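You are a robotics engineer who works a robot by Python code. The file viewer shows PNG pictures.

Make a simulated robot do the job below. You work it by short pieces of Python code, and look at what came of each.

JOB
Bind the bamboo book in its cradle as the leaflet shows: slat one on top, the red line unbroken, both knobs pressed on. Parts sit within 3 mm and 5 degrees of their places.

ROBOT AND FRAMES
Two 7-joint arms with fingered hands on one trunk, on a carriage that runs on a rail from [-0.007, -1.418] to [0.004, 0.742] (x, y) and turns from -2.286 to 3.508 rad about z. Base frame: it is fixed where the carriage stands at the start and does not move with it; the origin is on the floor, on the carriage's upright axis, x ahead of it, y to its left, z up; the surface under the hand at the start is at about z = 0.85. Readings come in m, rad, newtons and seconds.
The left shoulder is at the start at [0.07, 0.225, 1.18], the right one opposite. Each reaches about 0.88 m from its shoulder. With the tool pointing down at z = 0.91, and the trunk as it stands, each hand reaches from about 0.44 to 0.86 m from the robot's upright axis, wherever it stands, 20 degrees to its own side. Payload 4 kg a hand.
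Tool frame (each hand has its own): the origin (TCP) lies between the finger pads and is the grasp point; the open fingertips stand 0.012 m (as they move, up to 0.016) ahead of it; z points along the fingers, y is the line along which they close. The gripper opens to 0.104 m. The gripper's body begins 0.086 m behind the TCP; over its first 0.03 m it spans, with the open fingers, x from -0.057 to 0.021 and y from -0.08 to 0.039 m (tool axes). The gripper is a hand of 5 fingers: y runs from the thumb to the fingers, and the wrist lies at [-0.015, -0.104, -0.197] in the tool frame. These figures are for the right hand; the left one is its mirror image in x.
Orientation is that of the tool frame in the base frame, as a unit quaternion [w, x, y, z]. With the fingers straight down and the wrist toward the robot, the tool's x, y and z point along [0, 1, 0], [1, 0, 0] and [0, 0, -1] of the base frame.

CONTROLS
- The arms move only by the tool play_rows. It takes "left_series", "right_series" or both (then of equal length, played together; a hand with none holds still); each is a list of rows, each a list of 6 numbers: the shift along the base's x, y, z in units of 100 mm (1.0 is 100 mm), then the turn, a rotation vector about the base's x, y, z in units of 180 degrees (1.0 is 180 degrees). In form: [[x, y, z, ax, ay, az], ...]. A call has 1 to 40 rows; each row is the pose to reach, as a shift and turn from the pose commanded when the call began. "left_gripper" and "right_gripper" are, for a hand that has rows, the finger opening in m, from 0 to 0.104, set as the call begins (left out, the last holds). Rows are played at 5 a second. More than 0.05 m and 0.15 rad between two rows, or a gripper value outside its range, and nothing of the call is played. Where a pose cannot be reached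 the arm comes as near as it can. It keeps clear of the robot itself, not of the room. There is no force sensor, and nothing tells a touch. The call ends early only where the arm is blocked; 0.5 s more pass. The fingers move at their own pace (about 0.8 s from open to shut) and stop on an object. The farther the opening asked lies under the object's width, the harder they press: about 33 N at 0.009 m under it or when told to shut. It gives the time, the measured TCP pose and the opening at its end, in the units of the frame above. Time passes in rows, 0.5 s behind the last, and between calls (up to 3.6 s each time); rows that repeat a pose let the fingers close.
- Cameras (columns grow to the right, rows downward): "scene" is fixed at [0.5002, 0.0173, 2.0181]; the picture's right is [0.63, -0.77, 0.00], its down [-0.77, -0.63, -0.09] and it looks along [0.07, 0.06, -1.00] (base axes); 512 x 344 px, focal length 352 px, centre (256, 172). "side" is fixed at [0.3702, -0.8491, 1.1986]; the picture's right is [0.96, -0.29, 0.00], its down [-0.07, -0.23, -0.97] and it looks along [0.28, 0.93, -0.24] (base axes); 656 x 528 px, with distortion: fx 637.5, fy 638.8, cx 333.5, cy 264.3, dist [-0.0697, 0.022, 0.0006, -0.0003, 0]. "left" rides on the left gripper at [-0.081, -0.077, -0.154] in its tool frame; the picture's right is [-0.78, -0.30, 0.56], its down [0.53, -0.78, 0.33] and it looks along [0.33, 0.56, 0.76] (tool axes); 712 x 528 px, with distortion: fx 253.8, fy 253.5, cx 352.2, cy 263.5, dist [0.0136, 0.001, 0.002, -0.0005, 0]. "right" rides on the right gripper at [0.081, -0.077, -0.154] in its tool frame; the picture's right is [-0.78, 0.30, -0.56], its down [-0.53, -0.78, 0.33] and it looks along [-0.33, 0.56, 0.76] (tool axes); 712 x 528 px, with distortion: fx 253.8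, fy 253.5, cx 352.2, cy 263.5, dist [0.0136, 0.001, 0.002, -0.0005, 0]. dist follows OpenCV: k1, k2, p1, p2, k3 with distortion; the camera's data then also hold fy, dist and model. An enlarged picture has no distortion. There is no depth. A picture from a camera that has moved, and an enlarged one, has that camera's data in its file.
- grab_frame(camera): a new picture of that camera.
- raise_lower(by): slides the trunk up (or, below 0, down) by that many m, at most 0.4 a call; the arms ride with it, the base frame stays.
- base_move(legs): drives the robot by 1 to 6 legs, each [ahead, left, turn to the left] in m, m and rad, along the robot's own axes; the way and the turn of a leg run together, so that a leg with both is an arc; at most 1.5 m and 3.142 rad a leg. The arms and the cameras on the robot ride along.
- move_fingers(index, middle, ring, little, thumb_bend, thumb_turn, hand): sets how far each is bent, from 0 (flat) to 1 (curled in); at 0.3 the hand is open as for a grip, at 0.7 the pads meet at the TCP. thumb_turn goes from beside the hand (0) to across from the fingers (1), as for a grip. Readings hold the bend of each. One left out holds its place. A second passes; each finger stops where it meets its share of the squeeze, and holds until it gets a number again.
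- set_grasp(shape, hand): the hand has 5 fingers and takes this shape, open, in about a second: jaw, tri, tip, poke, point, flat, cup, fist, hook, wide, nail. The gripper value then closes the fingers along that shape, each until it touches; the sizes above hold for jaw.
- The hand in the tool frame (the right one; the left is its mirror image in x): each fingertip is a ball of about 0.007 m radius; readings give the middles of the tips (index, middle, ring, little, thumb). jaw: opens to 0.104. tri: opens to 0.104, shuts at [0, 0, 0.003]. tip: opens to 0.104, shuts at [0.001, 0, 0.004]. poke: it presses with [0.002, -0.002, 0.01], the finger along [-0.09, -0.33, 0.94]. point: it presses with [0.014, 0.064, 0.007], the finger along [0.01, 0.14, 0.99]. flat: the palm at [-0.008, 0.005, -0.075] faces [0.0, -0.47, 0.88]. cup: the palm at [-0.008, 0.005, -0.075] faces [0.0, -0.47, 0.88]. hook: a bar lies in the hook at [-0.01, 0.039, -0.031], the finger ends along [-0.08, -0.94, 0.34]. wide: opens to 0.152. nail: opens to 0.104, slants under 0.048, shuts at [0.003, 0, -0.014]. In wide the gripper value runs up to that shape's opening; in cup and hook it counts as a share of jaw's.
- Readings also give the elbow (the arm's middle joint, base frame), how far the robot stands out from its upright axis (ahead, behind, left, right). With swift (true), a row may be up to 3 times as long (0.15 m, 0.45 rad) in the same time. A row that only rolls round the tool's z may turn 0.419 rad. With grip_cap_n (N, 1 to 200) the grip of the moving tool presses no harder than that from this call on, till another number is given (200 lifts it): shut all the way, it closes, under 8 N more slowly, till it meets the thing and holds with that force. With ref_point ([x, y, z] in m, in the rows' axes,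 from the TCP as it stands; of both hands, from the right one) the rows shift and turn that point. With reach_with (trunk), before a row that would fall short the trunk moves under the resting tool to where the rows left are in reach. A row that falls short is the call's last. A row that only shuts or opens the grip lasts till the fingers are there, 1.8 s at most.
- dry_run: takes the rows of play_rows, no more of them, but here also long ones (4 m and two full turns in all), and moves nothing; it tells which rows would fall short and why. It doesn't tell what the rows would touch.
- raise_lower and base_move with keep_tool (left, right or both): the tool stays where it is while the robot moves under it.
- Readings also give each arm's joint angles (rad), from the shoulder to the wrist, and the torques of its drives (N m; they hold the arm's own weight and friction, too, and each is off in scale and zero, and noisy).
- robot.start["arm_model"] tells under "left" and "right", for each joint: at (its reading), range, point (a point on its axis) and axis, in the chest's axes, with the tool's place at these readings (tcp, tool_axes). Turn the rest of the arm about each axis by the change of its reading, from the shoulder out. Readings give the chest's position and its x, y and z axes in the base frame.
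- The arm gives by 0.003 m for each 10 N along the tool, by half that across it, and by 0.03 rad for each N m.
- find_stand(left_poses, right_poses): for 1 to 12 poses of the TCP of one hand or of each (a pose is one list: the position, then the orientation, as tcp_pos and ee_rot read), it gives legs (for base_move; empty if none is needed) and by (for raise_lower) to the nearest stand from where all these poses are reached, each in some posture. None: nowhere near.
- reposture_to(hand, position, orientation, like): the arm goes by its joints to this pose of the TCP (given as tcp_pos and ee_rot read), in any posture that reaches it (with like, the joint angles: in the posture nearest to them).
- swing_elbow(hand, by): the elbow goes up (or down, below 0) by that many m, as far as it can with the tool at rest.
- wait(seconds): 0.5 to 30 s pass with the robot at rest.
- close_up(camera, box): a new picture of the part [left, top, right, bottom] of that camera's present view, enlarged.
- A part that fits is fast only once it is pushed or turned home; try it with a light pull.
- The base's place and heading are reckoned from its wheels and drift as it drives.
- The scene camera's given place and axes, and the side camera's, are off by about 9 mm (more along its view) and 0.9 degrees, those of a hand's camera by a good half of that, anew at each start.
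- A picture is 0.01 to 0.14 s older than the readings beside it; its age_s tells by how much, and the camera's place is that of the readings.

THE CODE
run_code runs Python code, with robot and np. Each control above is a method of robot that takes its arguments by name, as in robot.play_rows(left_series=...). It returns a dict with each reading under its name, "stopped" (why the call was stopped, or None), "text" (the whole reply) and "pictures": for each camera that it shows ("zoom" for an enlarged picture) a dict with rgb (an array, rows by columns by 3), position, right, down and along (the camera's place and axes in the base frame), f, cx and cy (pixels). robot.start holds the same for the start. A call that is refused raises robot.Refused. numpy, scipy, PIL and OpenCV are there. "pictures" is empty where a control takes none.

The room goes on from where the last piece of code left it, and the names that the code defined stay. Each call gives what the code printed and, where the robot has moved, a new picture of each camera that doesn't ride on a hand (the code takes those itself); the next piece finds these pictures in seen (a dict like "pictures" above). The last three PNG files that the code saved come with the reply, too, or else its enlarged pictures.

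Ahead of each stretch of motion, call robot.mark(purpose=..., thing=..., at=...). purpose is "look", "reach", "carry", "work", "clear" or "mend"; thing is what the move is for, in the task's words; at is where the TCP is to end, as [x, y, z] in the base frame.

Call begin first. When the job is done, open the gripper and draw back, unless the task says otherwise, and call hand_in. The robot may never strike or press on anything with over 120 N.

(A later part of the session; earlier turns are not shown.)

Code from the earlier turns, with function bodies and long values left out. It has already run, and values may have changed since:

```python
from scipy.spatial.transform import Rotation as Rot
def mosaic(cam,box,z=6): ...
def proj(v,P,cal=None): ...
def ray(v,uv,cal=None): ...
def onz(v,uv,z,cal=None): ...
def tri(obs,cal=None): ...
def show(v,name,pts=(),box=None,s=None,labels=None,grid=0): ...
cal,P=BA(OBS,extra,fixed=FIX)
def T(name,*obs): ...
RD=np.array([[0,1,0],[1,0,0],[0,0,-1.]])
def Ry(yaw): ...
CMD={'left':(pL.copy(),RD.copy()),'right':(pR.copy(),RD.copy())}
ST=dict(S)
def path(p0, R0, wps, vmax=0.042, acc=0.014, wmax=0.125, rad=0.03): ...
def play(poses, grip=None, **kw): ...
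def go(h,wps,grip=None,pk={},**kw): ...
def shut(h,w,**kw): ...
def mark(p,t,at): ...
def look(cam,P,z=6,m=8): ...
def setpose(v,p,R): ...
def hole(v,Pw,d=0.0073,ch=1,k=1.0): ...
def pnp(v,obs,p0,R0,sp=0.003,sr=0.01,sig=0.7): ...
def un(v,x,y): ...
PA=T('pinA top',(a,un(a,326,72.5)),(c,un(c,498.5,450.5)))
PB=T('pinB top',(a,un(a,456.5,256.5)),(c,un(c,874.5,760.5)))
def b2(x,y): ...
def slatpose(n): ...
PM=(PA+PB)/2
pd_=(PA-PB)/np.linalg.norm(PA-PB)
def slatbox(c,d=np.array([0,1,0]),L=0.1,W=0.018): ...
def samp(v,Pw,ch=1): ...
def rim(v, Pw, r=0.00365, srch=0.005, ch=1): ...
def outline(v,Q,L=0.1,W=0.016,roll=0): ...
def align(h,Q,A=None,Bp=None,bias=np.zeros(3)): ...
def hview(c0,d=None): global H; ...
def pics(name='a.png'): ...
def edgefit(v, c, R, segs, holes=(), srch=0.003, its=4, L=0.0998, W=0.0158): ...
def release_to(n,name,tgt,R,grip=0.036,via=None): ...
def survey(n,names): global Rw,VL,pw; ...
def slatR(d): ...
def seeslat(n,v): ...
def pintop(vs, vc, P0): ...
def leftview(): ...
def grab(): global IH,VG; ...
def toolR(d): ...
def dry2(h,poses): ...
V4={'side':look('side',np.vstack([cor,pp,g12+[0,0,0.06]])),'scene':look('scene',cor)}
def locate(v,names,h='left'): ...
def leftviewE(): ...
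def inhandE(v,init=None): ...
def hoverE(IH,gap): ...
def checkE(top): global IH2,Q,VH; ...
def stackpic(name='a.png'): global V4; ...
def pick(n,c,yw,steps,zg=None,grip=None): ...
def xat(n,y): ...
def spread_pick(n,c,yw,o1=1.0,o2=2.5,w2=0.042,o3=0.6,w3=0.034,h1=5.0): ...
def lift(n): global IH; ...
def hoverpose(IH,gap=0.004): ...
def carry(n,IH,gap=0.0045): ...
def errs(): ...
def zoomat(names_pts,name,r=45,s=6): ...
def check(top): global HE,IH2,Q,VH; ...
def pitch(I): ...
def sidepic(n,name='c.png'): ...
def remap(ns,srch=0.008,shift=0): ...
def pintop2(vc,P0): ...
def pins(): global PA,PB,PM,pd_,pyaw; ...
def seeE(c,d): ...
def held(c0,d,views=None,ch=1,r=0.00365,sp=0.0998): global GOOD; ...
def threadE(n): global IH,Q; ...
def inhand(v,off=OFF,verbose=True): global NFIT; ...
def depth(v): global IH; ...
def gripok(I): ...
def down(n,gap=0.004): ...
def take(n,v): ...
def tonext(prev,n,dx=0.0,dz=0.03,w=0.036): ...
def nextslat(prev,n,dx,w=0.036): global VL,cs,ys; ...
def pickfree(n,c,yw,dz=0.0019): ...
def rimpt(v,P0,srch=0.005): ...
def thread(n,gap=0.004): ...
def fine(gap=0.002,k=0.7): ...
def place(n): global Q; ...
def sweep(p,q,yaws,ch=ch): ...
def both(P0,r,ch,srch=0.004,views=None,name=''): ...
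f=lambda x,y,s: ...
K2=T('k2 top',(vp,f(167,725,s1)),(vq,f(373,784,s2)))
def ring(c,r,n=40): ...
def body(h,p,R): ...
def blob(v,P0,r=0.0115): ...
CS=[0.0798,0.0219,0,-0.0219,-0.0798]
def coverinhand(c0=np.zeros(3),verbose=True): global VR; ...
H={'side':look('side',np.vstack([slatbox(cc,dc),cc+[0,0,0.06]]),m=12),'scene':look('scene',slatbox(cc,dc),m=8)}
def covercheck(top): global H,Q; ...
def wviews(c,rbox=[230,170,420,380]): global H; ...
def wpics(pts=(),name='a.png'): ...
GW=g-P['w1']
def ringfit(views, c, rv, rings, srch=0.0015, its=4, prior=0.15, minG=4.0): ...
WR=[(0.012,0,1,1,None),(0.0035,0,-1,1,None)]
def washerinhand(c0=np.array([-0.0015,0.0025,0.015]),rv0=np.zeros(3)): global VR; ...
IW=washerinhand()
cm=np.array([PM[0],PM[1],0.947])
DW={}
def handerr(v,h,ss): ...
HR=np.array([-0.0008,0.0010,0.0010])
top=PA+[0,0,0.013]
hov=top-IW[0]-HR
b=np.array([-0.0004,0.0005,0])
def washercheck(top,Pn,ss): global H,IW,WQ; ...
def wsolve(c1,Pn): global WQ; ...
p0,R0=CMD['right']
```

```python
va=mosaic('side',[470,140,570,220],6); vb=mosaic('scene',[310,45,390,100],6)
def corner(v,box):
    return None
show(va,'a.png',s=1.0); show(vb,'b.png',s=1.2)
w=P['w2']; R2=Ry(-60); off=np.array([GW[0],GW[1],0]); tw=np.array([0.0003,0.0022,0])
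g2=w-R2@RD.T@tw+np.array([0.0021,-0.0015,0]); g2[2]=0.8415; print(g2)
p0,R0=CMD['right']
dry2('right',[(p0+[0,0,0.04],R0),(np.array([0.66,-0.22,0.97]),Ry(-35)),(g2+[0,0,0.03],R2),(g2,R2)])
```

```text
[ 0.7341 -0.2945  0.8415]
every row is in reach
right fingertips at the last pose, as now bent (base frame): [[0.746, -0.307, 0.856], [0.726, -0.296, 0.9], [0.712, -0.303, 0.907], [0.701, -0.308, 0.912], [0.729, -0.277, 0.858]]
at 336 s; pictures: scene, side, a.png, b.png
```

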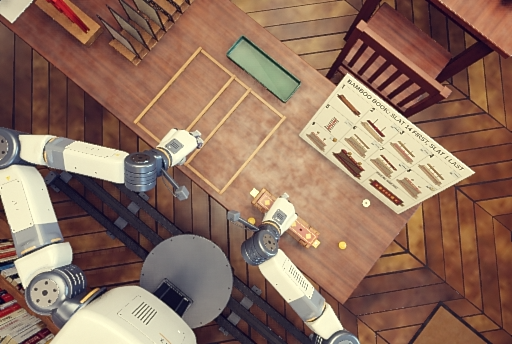

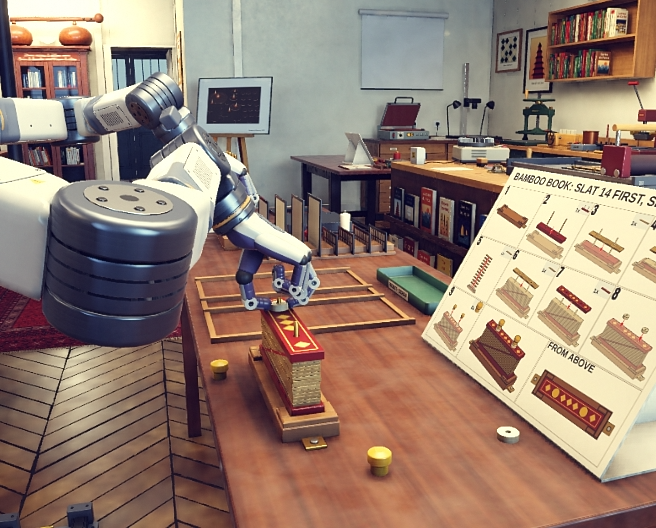

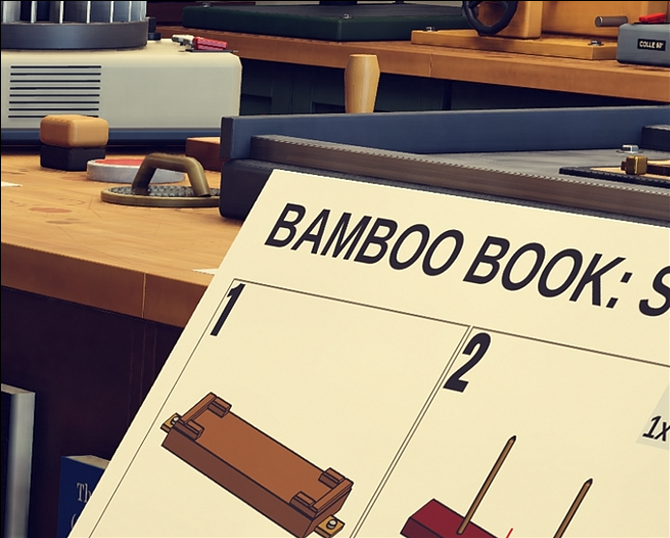

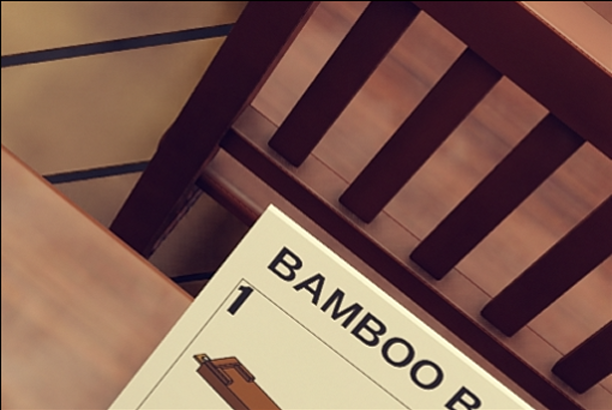

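```python
LT=T('leaflet top corner',(va,f(274,170,1.0) if False else np.array([274.,170])),(vb,np.array([270.5/1.2-.5,207.5/1.2-.5])))
print('slope',(LT[0]-0.771)/(LT[2]-0.851))
if (LT[0]-0.771)/(LT[2]-0.851)>0.4:
    mark('reach','the second washer, after letting go of the first',g2)
    ps=[CMD['right']]*2+path(p0,R0,[(p0+[0,0,0.048],R0,0.025,0.025),(np.array([0.66,-0.215,0.975]),Ry(-35),None,0.06),(g2+[-0.006,0.002,0.07],R2,None,0.02),(g2+[0,0,0.03],R2,0.02)])
    play({'right':ps},{'right':0.034})
    stackpic('b.png'); pins()
    wviews(w); pm,Rm=CMD['right']; tips=np.array(ST['right_fingertips'])[[0,4]]@Rm.T+pm; print(tips); wpics([w,*tips])
    x=rim(H['right'],w,r=0.0035); q=onz(H['right'],x[0],w[2]-0.0005); print(x[1:],'washer in the commanded frame',q,((q-w)*1000).round(2))
    tm=tips.mean(0); print('tips mid',tm,'shift',((q-tm)*1000).round(2))
```

```text
leaflet top corner [0.9204 0.0213 1.1139] [array([ 2.2, -0.8]), array([-1.3,  0.6])]
slope 0.5683186062155728
right tcp [ 0.7349 -0.2949  0.8726] err mm [ 0.8 -0.4  1.1] deg [0.08 0.14 0.02] w 0.0348 elbow [0.3764, -0.3414, 1.0955] q [ 1.28  0.4  -1.33  0.9  -2.5   1.49 -1.57] t 340.3
pin [ 0.5284 -0.0633  0.9632] moved mm [0.03 0.06 0.  ] 101.0
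pin [ 0.5277 -0.163   0.9632] moved mm [ 0.02 -0.03  0.  ] 186.2
[[ 0.748  -0.3159  0.8848]
 [ 0.7232 -0.2715  0.8866]]
(np.float32(116.09842), np.float64(0.0034386602870355915), np.float64(1.3521326427948916e-05)) washer in the commanded frame [ 0.7367 -0.2941  0.8565] [ 2.59 -1.96 -0.5 ]
tips mid [ 0.7356 -0.2937  0.8857] shift [  1.09  -0.41 -29.21]
at 340 s; pictures: scene, side, b.png, a.png
```

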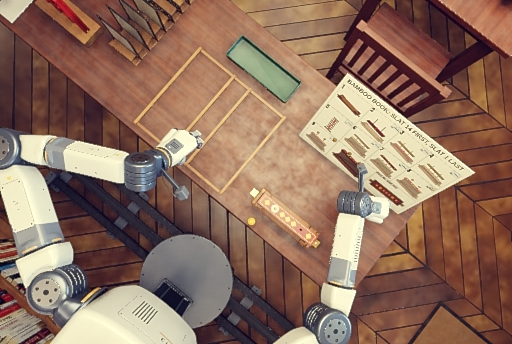

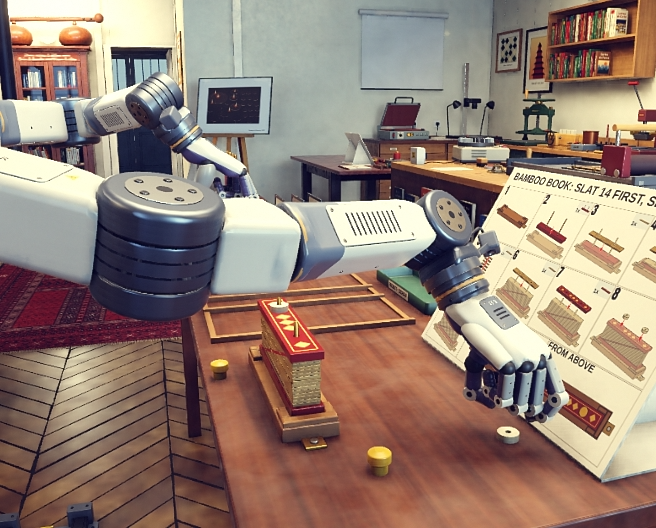

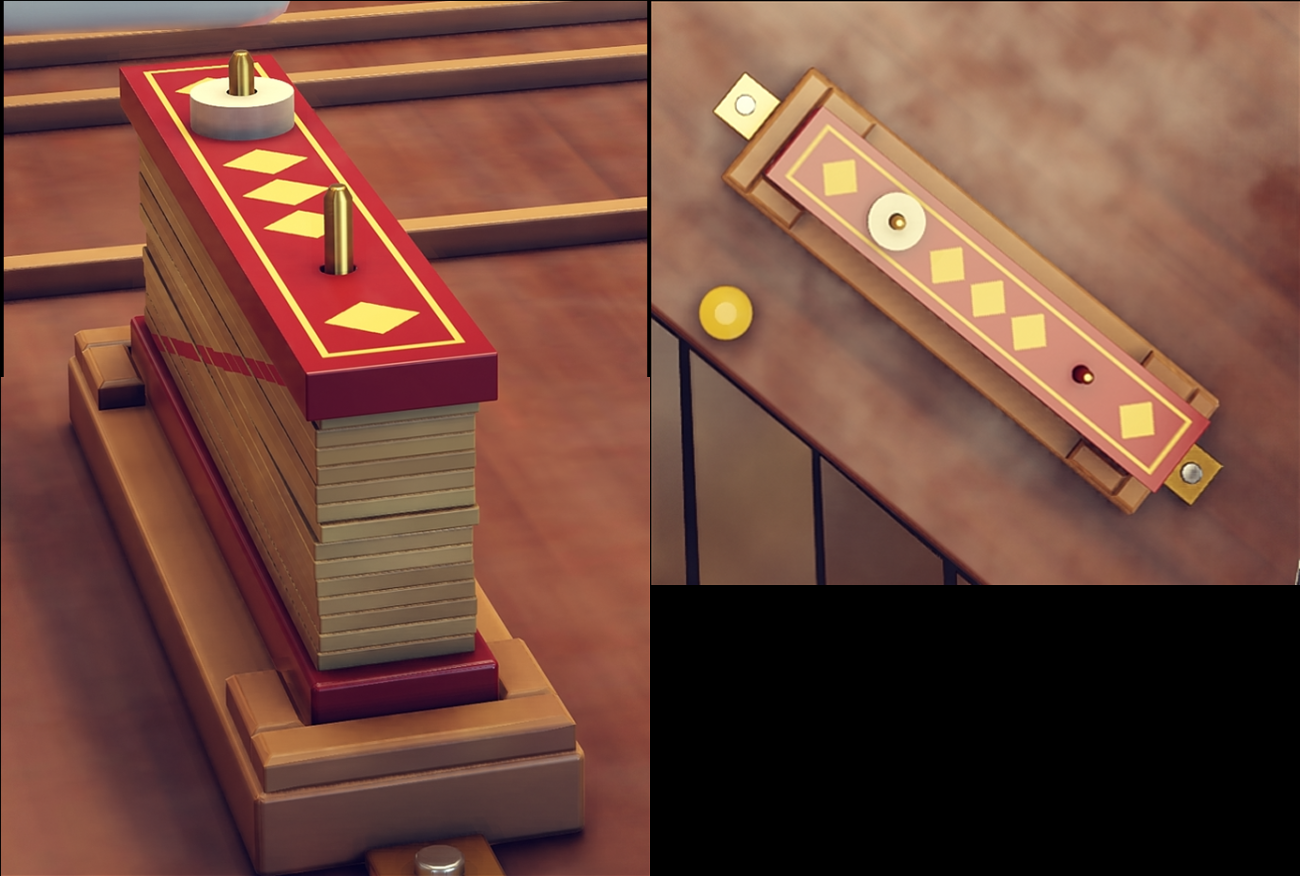

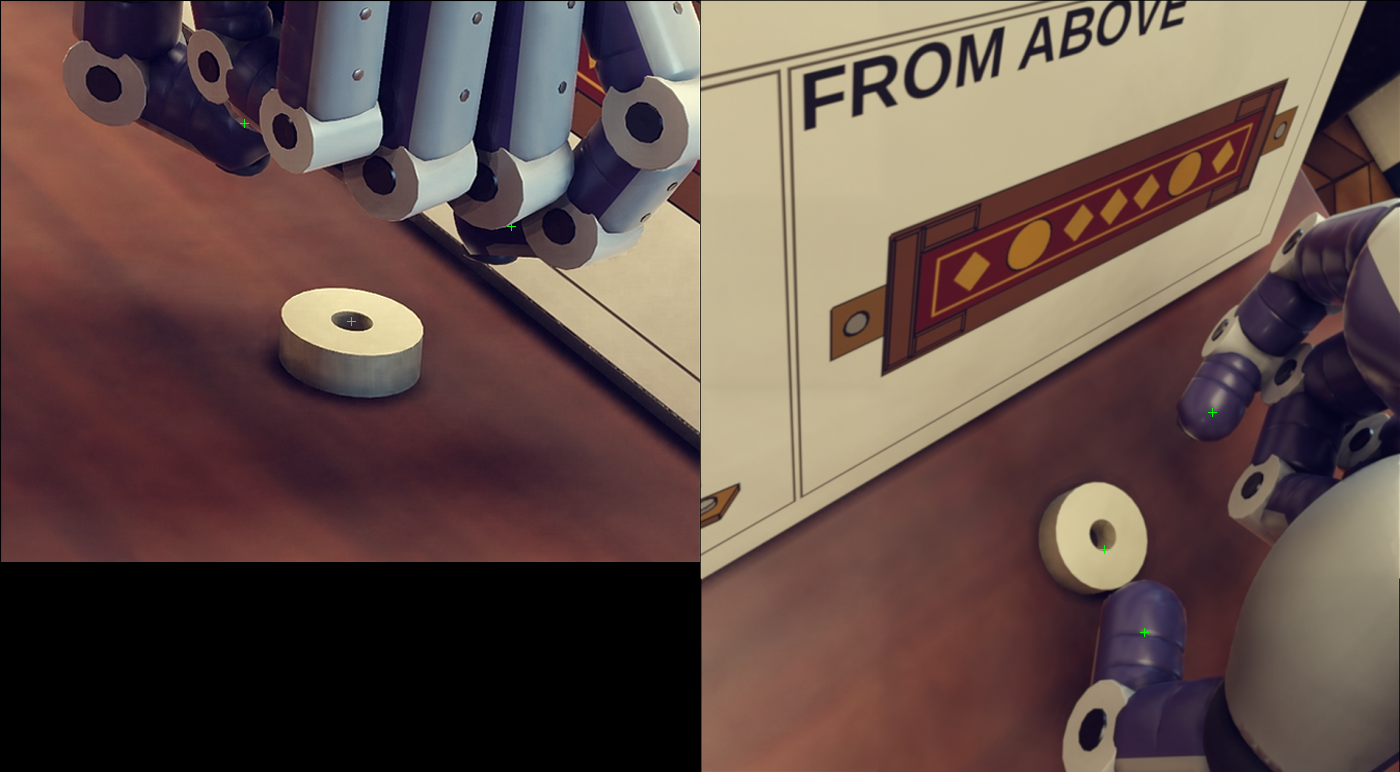

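```python
g=q-R2@np.array([0.0024,-0.0003,0]); g[2]=0.8415; print(g)
go('right',[(g+[0,0,0.012],R2,0.010,0.004),(g,R2,0.005)]); print(ST['right_joint torques'],ST['right_fingertips'])
wviews(w); wpics([w],'a.png'); IW=washerinhand()
if abs(IW[0][1]-0.0024)<0.002 and 0.0125<IW[0][2]<0.017:
    shut('right',0.0,grip_cap_n=5); print(ST['right_fingertips'],ST['right_joint torques'])
    mark('carry','the second washer onto the near pin',[PB[0],PB[1],0.941])
    go('right',[(g+[0,0,0.024],R2,0.008)]); print(ST['right_fingertips'])
    IW=washerinhand(); wviews(w+[0,0,0.024]); wpics([w+[0,0,0.024]],'c.png')
```

```text
[ 0.7347 -0.2956  0.8415]
right tcp [ 0.7356 -0.2964  0.8434] err mm [ 0.9 -0.8  1.9] deg [-0.03  0.11  0.02] w 0.0352 elbow [0.3802, -0.3333, 1.0878] q [ 1.25  0.38 -1.35  0.84 -2.51  1.42 -1.56] t 341.8
[20.72, 0.88, 4.13, 1.67, -0.74, 0.05, -0.08] [[0.0013, 0.0255, -0.0133], [-0.0097, -0.0033, -0.047], [-0.025, -0.0074, -0.0557], [-0.0363, -0.008, -0.0617], [0.002, -0.0254, -0.0151]]
washer in hand mm [-0.96  2.51 14.59] tilt [ 0.3 -0.   0. ] 90 0.13
right tcp [ 0.7356 -0.2962  0.8432] err mm [ 0.9 -0.6  1.7] deg [0.08 0.14 0.02] w 0.0203 elbow [0.3802, -0.3333, 1.0878] q [ 1.25  0.38 -1.35  0.84 -2.51  1.42 -1.56] t 342.9
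[[0.0032, 0.0164, -0.0138], [-0.0084, -0.0031, -0.0486], [-0.025, -0.0072, -0.0581], [-0.036, -0.0068, -0.0645], [0.0019, -0.0185, -0.0155]] [20.46, 0.45, 4.23, 1.18, -0.74, 0.06, -0.05]
right tcp [ 0.7371 -0.2962  0.8663] err mm [ 2.4 -0.6  0.8] deg [0.08 0.14 0.02] w 0.0173 elbow [0.3753, -0.3373, 1.0928] q [ 1.25  0.39 -1.3   0.88 -2.53  1.47 -1.58] t 344.2
[[0.0031, 0.0155, -0.0136], [-0.0092, -0.0032, -0.0569], [-0.0257, -0.0053, -0.064], [-0.0368, -0.0062, -0.0685], [0.0029, -0.0174, -0.0147]]
washer in hand mm [ 0.53  3.09 13.86] tilt [1.7 1.8 0. ] 75 0.12
at 344 s; pictures: scene, side, a.png, c.png
```

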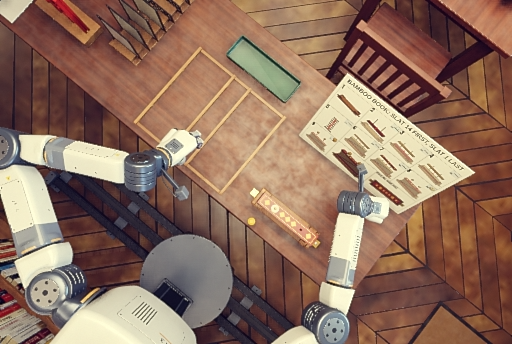

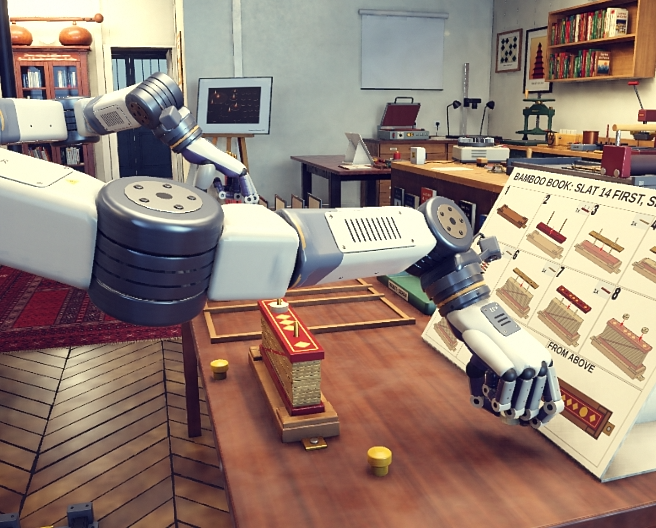

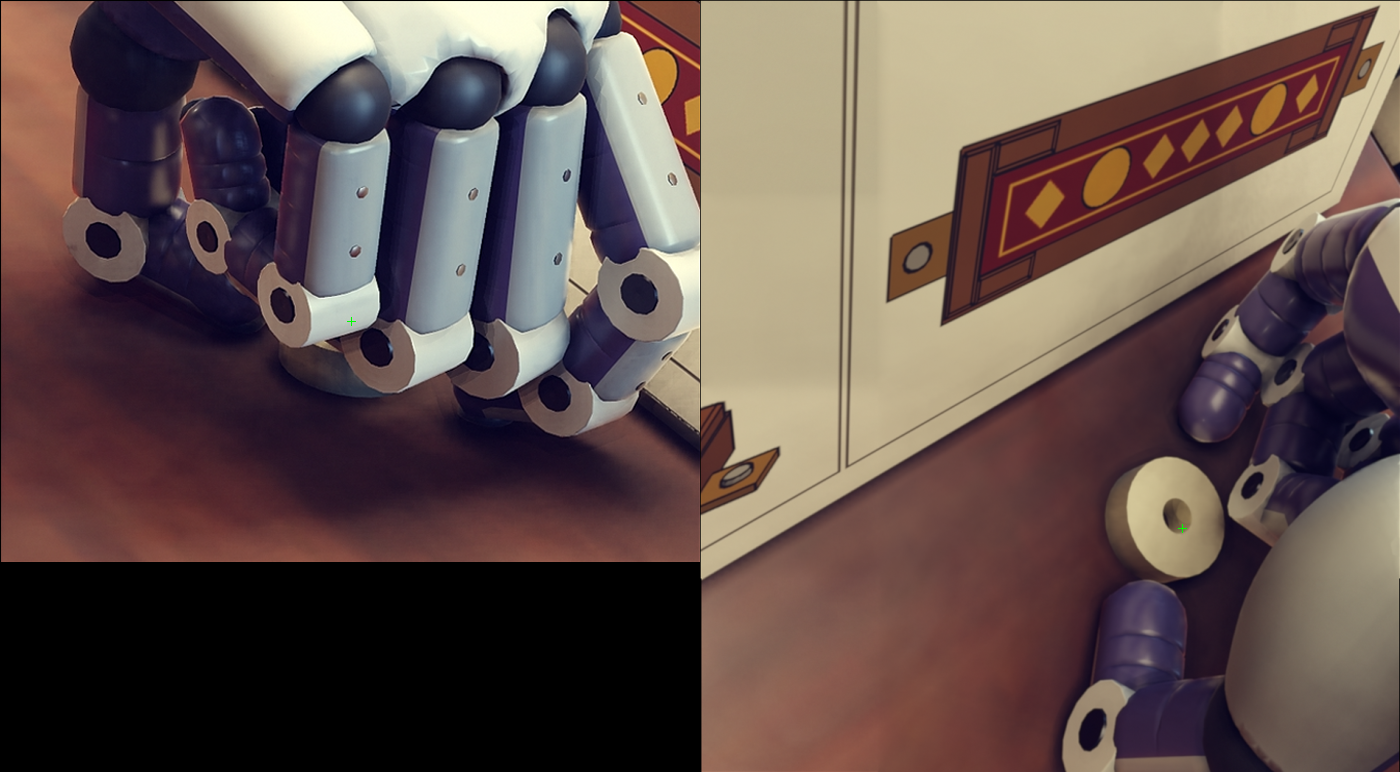

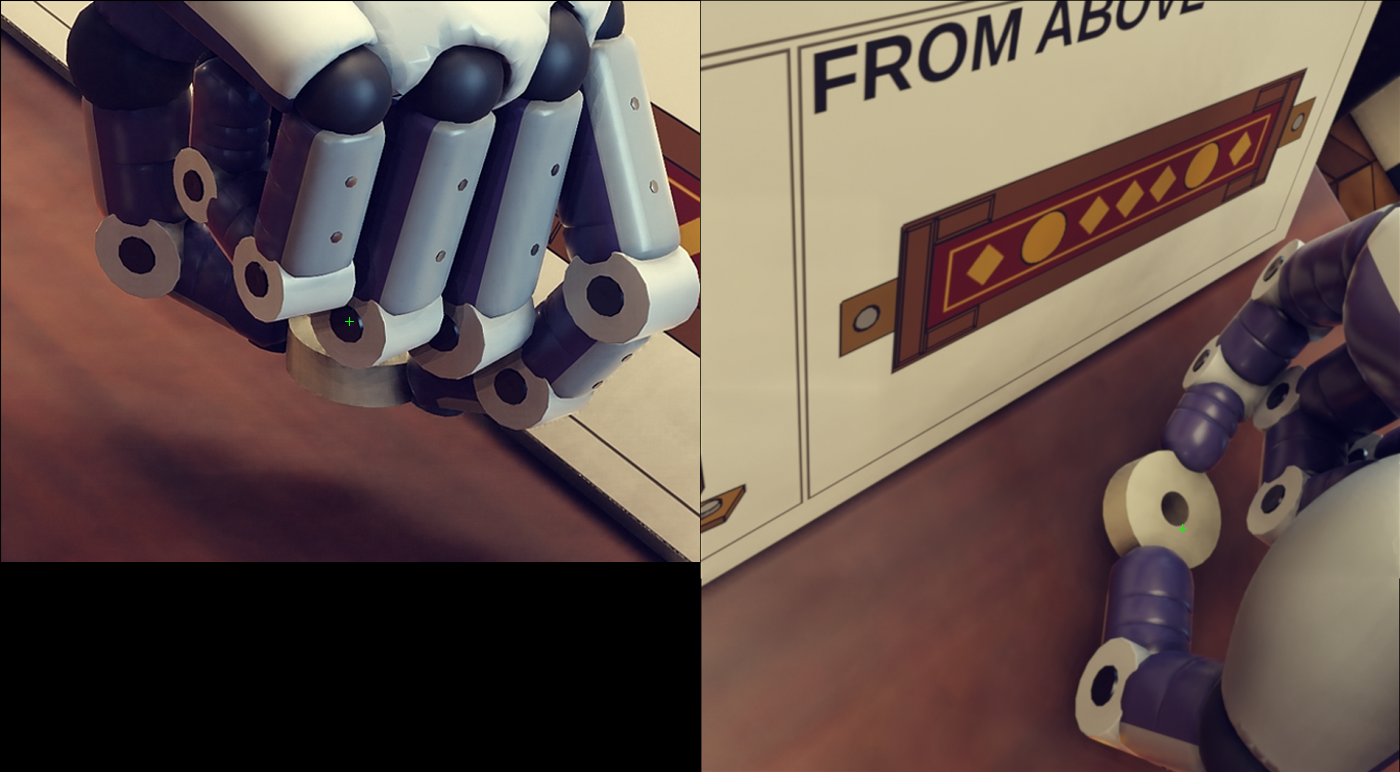

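```python
Dm=Rot.from_rotvec(-IW[1]*0.8).as_matrix(); Rh=Dm@RD
HR=np.array([-0.0008,0.0008,0.0012])
top=PB+[0,0,0.0125]; hov=top-Dm@IW[0]-HR; p0,R0=CMD['right']
go('right',[(np.array([0.705,-0.275,0.955]),Ry(-50),None,0.05),(np.array([0.60,-0.205,0.997]),Ry(-15),None,0.05),(hov+[0,0,0.028],Rh,None,0.016),(hov,Rh,0.009)])
washercheck(top,PB,CS[1:4])
```

```text
right tcp [ 0.5279 -0.1678  0.9629] err mm [-0.4 -0.6  2.2] deg [ 0.03 -0.02  0.  ] w 0.0171 elbow [0.2971, -0.4713, 1.1179] q [ 1.25  0.86 -1.29  2.13 -2.37  1.49 -1.94] t 347.5
washer in hand mm [ 0.49  3.08 13.76] tilt [1.8 1.4 0. ] 71 0.13
pnp n 3 dpos mm [-0.93  1.09  1.33] deg [ 0.02  0.   -0.03] res px [0.  0.1 0.1]
by hand cam [-0.17  0.27 12.54] side at that y [-0.7   0.27 12.06] side alone [-0.93 -0.68 12.38] tilt [0.2 0.2 0. ] 55 0.12
both [-0.41  0.22 12.26] hand err [-1.17  1.04  1.05]
at 348 s; pictures: scene, side, a.png
```

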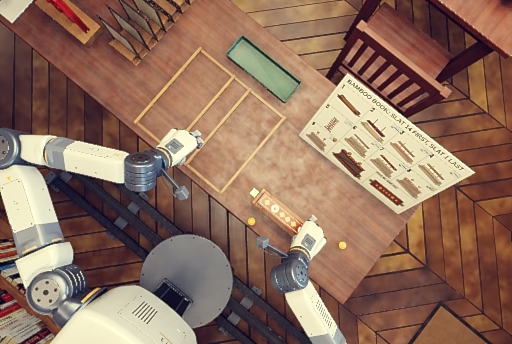

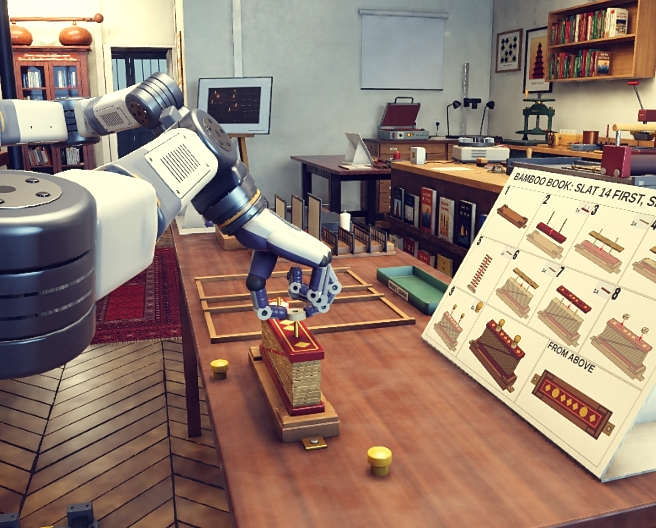

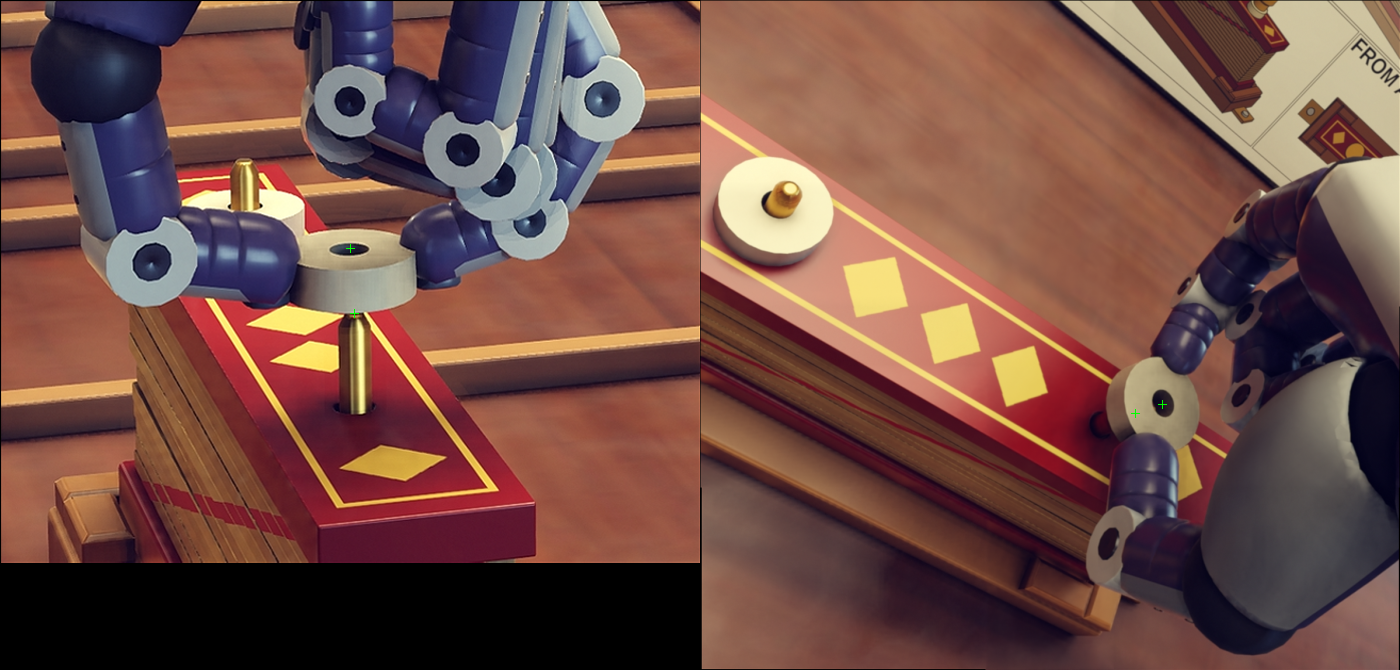

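```python
p0,R0=CMD['right']; b=np.array([0.0004,0.0,0]); rv0=IW[1].copy()
go('right',[(p0+b+[0,0,-0.0035],R0,0.002,0.001),(p0+b+[0,0,-0.008],R0,0.002)])
washercheck(PB+[0,0,0.0045],PB,CS[1:4])
if np.degrees(np.linalg.norm(IW[1]-rv0))<3 and WQ[2]<PB[2]+0.006 and np.linalg.norm((WQ-PB)[:2])<0.0012:
    p0,R0=CMD['right']; go('right',[(p0+[0,0,0.9562-WQ[2]],R0,0.003)])
    H={'side':look('side',np.array([PB+[0.03,0,0.02],PB-[0.03,0,0.035]]),m=6),'right':mosaic('right',[200,170,440,400],5)}; wpics(name='b.png')
```

```text
right tcp [ 0.5305 -0.1673  0.9544] err mm [ 1.8 -0.1  1.7] deg [ 0.03 -0.02  0.  ] w 0.0171 elbow [0.2968, -0.4728, 1.1124] q [ 1.23  0.86 -1.3   2.13 -2.39  1.48 -1.93] t 348.8
washer in hand mm [ 0.42  3.08 13.87] tilt [1.6 1.5 0. ] 74 0.09
pnp n 3 dpos mm [-0.72  1.32  1.55] deg [ 0.02  0.   -0.03] res px [0.  0.1 0.1]
by hand cam [0.37 0.51 4.86] side at that y [-0.06  0.51  4.53] side alone [-0.12  0.28  4.61] tilt [-0.1  0.1  0. ] 58 0.06
both [0.17 0.49 4.68] hand err [-0.93  1.3   1.37]
right tcp [ 0.5294 -0.1671  0.9429] err mm [0.7 0.1 1.9] deg [ 0.03 -0.02  0.  ] w 0.0171 elbow [0.2936, -0.4715, 1.1065] q [ 1.21  0.86 -1.31  2.12 -2.42  1.46 -1.92] t 349.9
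at 350 s; pictures: scene, side, a.png, b.png
```

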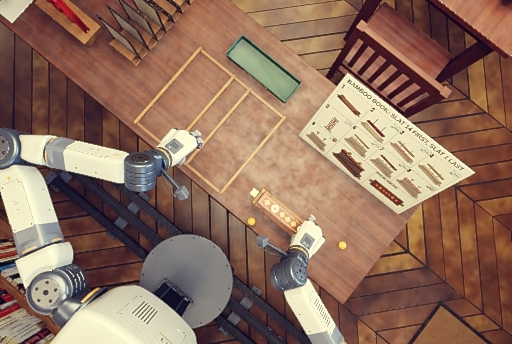

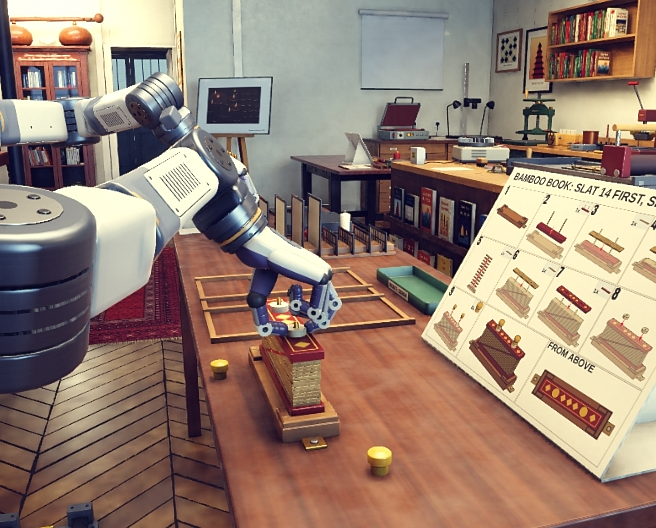

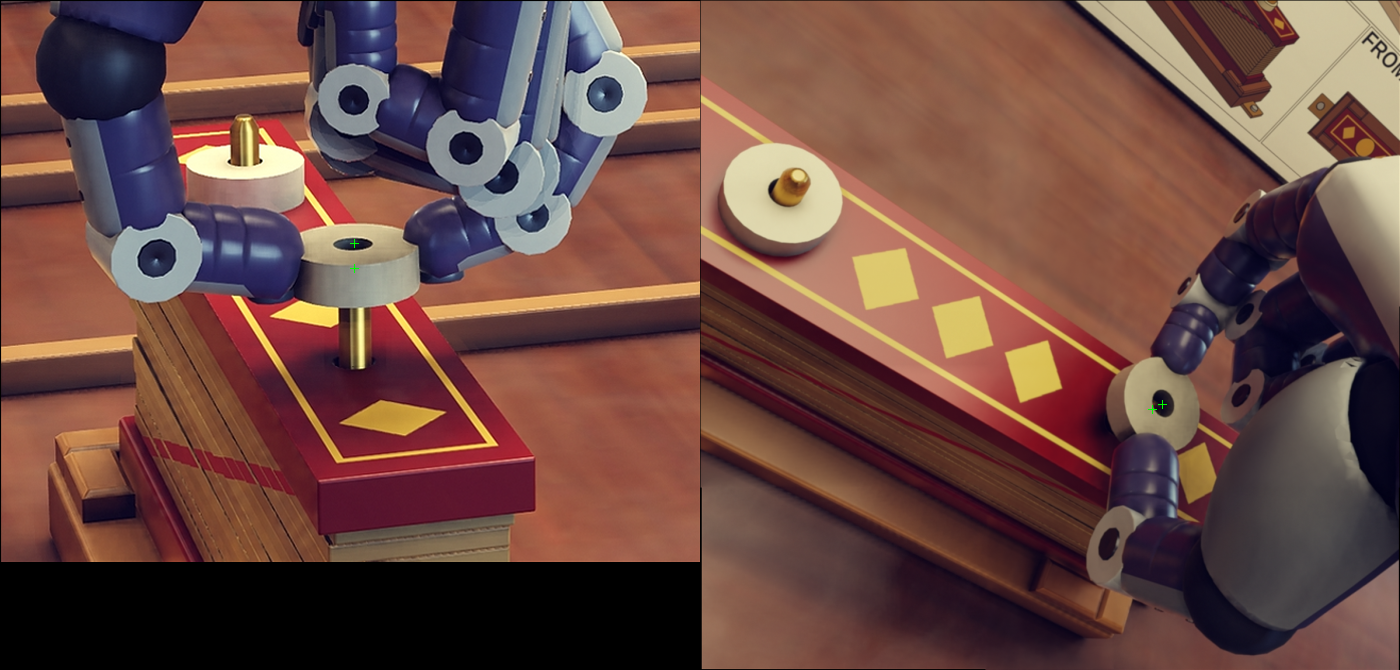

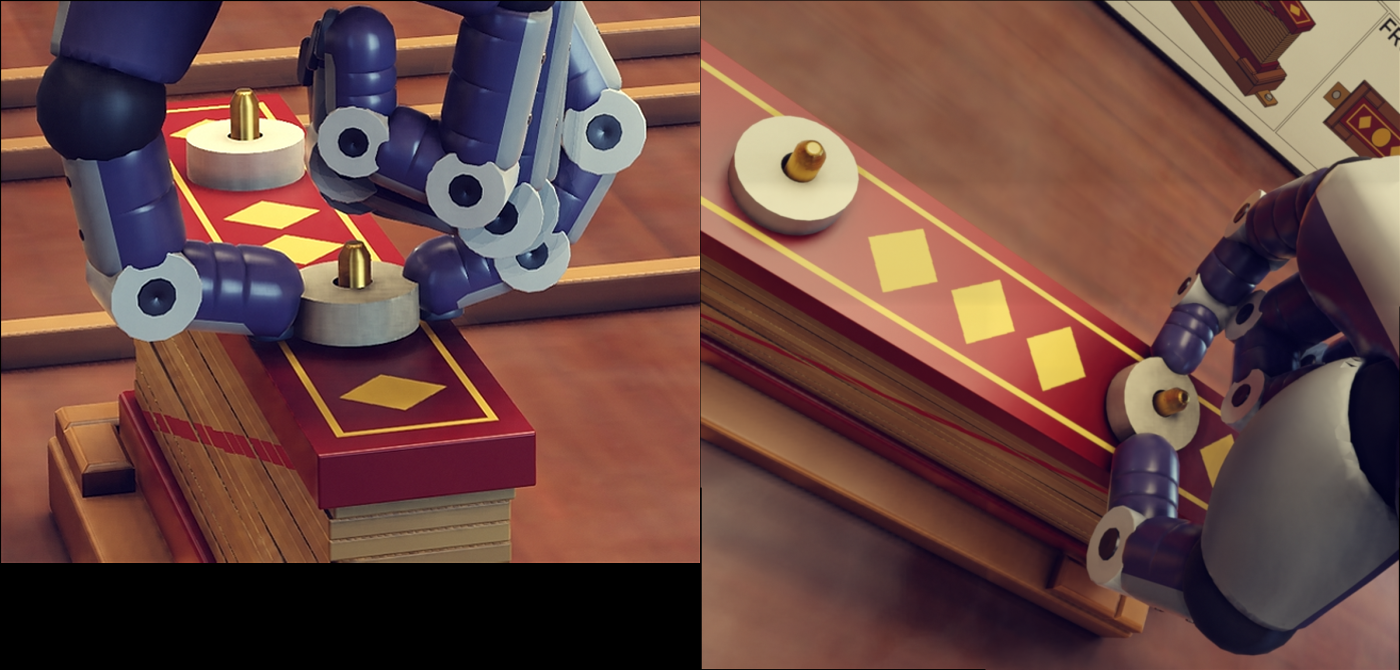

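```python
p0,R0=CMD['right']; R=Ry(0); gk=np.array([K2[0]+0.0021-0.0012,K2[1]-0.0014,0.8685])
mark('reach','the first knob, after letting go of the washer',gk)
ps=[CMD['right']]*2+path(p0,R0,[(p0+[0,0,0.045],R0,0.025,0.02),(np.array([0.565,-0.27,0.985]),R,None,0.04),(np.array([gk[0],gk[1],0.94]),R,None)])
play({'right':ps},{'right':0.034})
r=robot.set_grasp(shape='tri',hand='right'); ST.update(r)
stackpic('b.png'); pins()
go('right',[(gk+[0,0,0.03],R,0.014,0.01),(gk,R,0.008)],grip=0.037); print(ST['right_fingertips'])
kc=np.array([K2[0],K2[1],0.865]); wviews(kc); pm,Rm=CMD['right']; tips=np.array(ST['right_fingertips'])[[0,1,4]]@Rm.T+pm; wpics([K2,*tips])
```

```text
right tcp [ 0.5772 -0.3124  0.9404] err mm [0.7 0.8 0.4] deg [-0.32  0.    0.  ] w 0.035 elbow [0.221, -0.5212, 1.1319] q [ 1.18  1.13 -1.23  1.89 -2.19  1.14 -2.32] t 353.1
pin [ 0.5284 -0.0633  0.9632] moved mm [0. 0. 0.] 96.7
pin [ 0.5277 -0.1629  0.9632] moved mm [0.01 0.09 0.  ] 99.3
right tcp [ 0.5784 -0.314   0.8697] err mm [ 1.9 -0.8  1.2] deg [-0.32  0.    0.  ] w 0.0375 elbow [0.2209, -0.5189, 1.1089] q [ 1.06  1.1  -1.28  1.83 -2.33  1.   -2.26] t 356.0
[[0.0077, 0.0247, 0.0041], [-0.0086, 0.0253, 0.0048], [-0.025, -0.0066, -0.0559], [-0.0359, -0.0086, -0.0611], [0.0001, -0.0256, 0.0026]]
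at 356 s; pictures: scene, side, b.png, a.png
```

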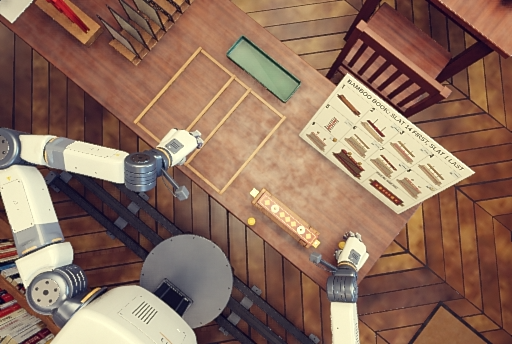

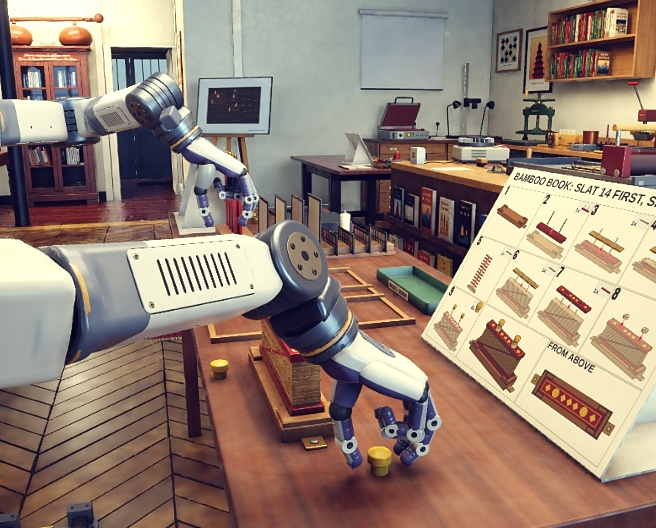

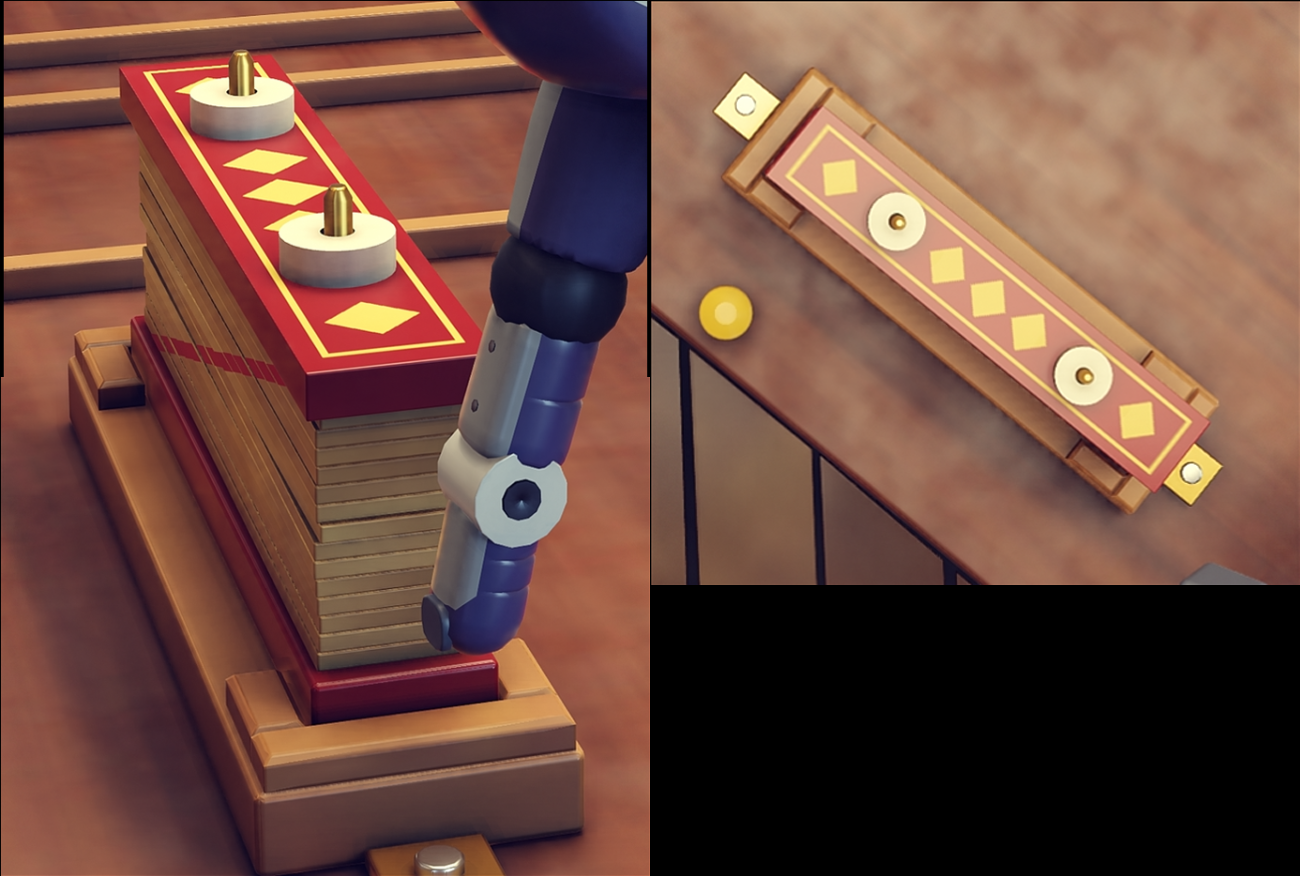

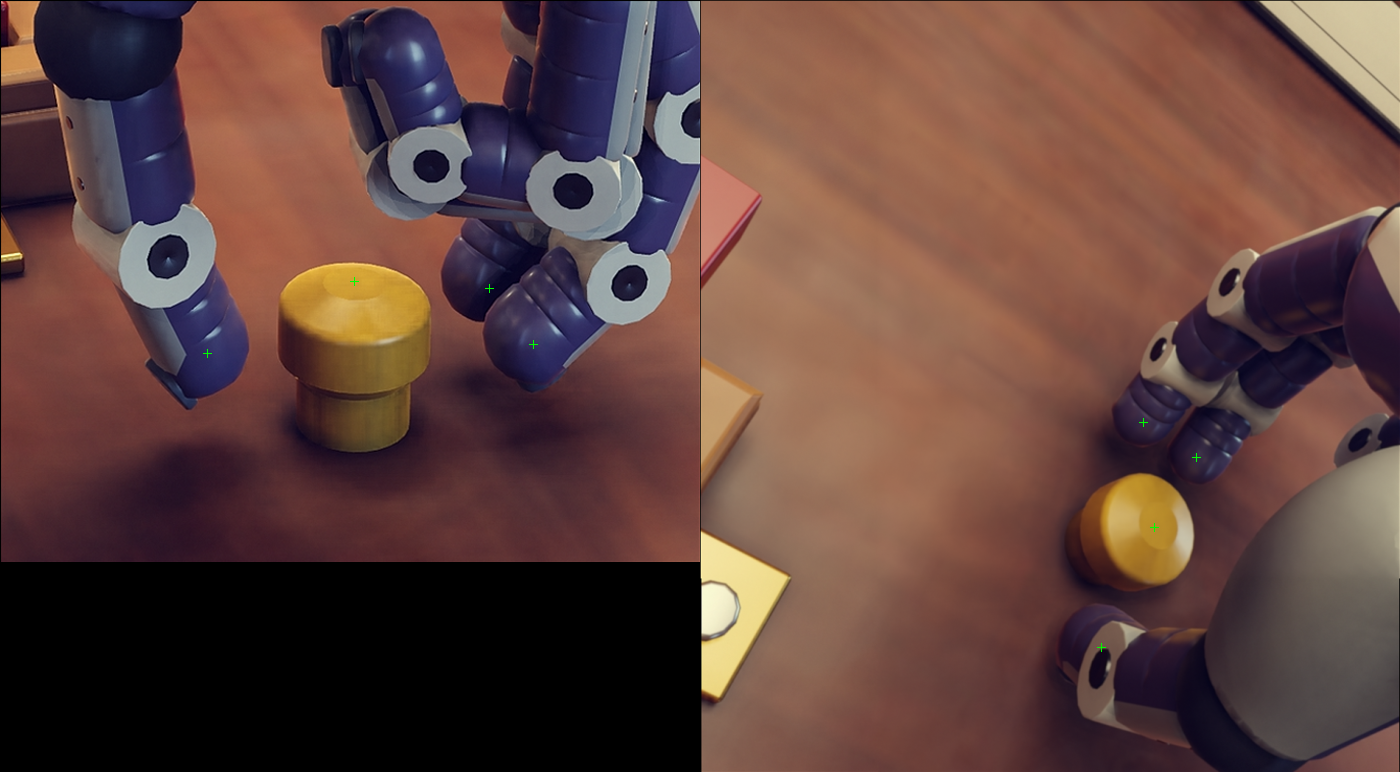

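```python
p0,R0=CMD['right']
play({'right':[(p0+[-0.0016,0,0],R0)]*5},{'right':0.0},grip_cap_n=25); print(ST['right_fingertips'],ST['right_joint torques'])
wviews(kc); wpics([K2],'a.png')
if ST['right_gripper_width']>0.008:
    p0,R0=CMD['right']; mark('carry','the first knob onto the near pin',[PB[0],PB[1],0.975])
    go('right',[(p0+[0,0,0.025],R0,0.009)]); print(ST['right_fingertips'],ST['right_joint torques'])
    wviews(kc+[0,0,0.025]); wpics([K2+[0,0,0.025]],'b.png')
```

```text
right tcp [ 0.5778 -0.3139  0.869 ] err mm [ 2.9 -0.7  0.5] deg [-0.32  0.    0.  ] w 0.0172 elbow [0.219, -0.5198, 1.1074] q [ 1.05  1.11 -1.28  1.84 -2.33  1.   -2.26] t 357.4
[[0.0096, 0.0131, 0.0037], [-0.0092, 0.0139, 0.0043], [-0.025, -0.0066, -0.0559], [-0.0359, -0.008, -0.0632], [-0.0009, -0.018, 0.003]] [12.9, 4.86, 7.62, 1.28, -0.64, -0.44, -0.09]
right tcp [ 0.5772 -0.3129  0.8956] err mm [2.3 0.3 2.1] deg [-0.32 -0.   -0.  ] w 0.0137 elbow [0.2172, -0.5211, 1.1156] q [ 1.09  1.12 -1.26  1.87 -2.28  1.05 -2.28] t 358.7
[[0.0089, 0.0119, 0.004], [-0.0074, 0.013, 0.0039], [-0.025, -0.0071, -0.065], [-0.0371, -0.0046, -0.0698], [0.0, -0.0168, 0.0038]] [13.48, 4.17, 7.71, 1.04, -0.72, -0.44, -0.11]
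at 359 s; pictures: scene, side, a.png, b.png
```

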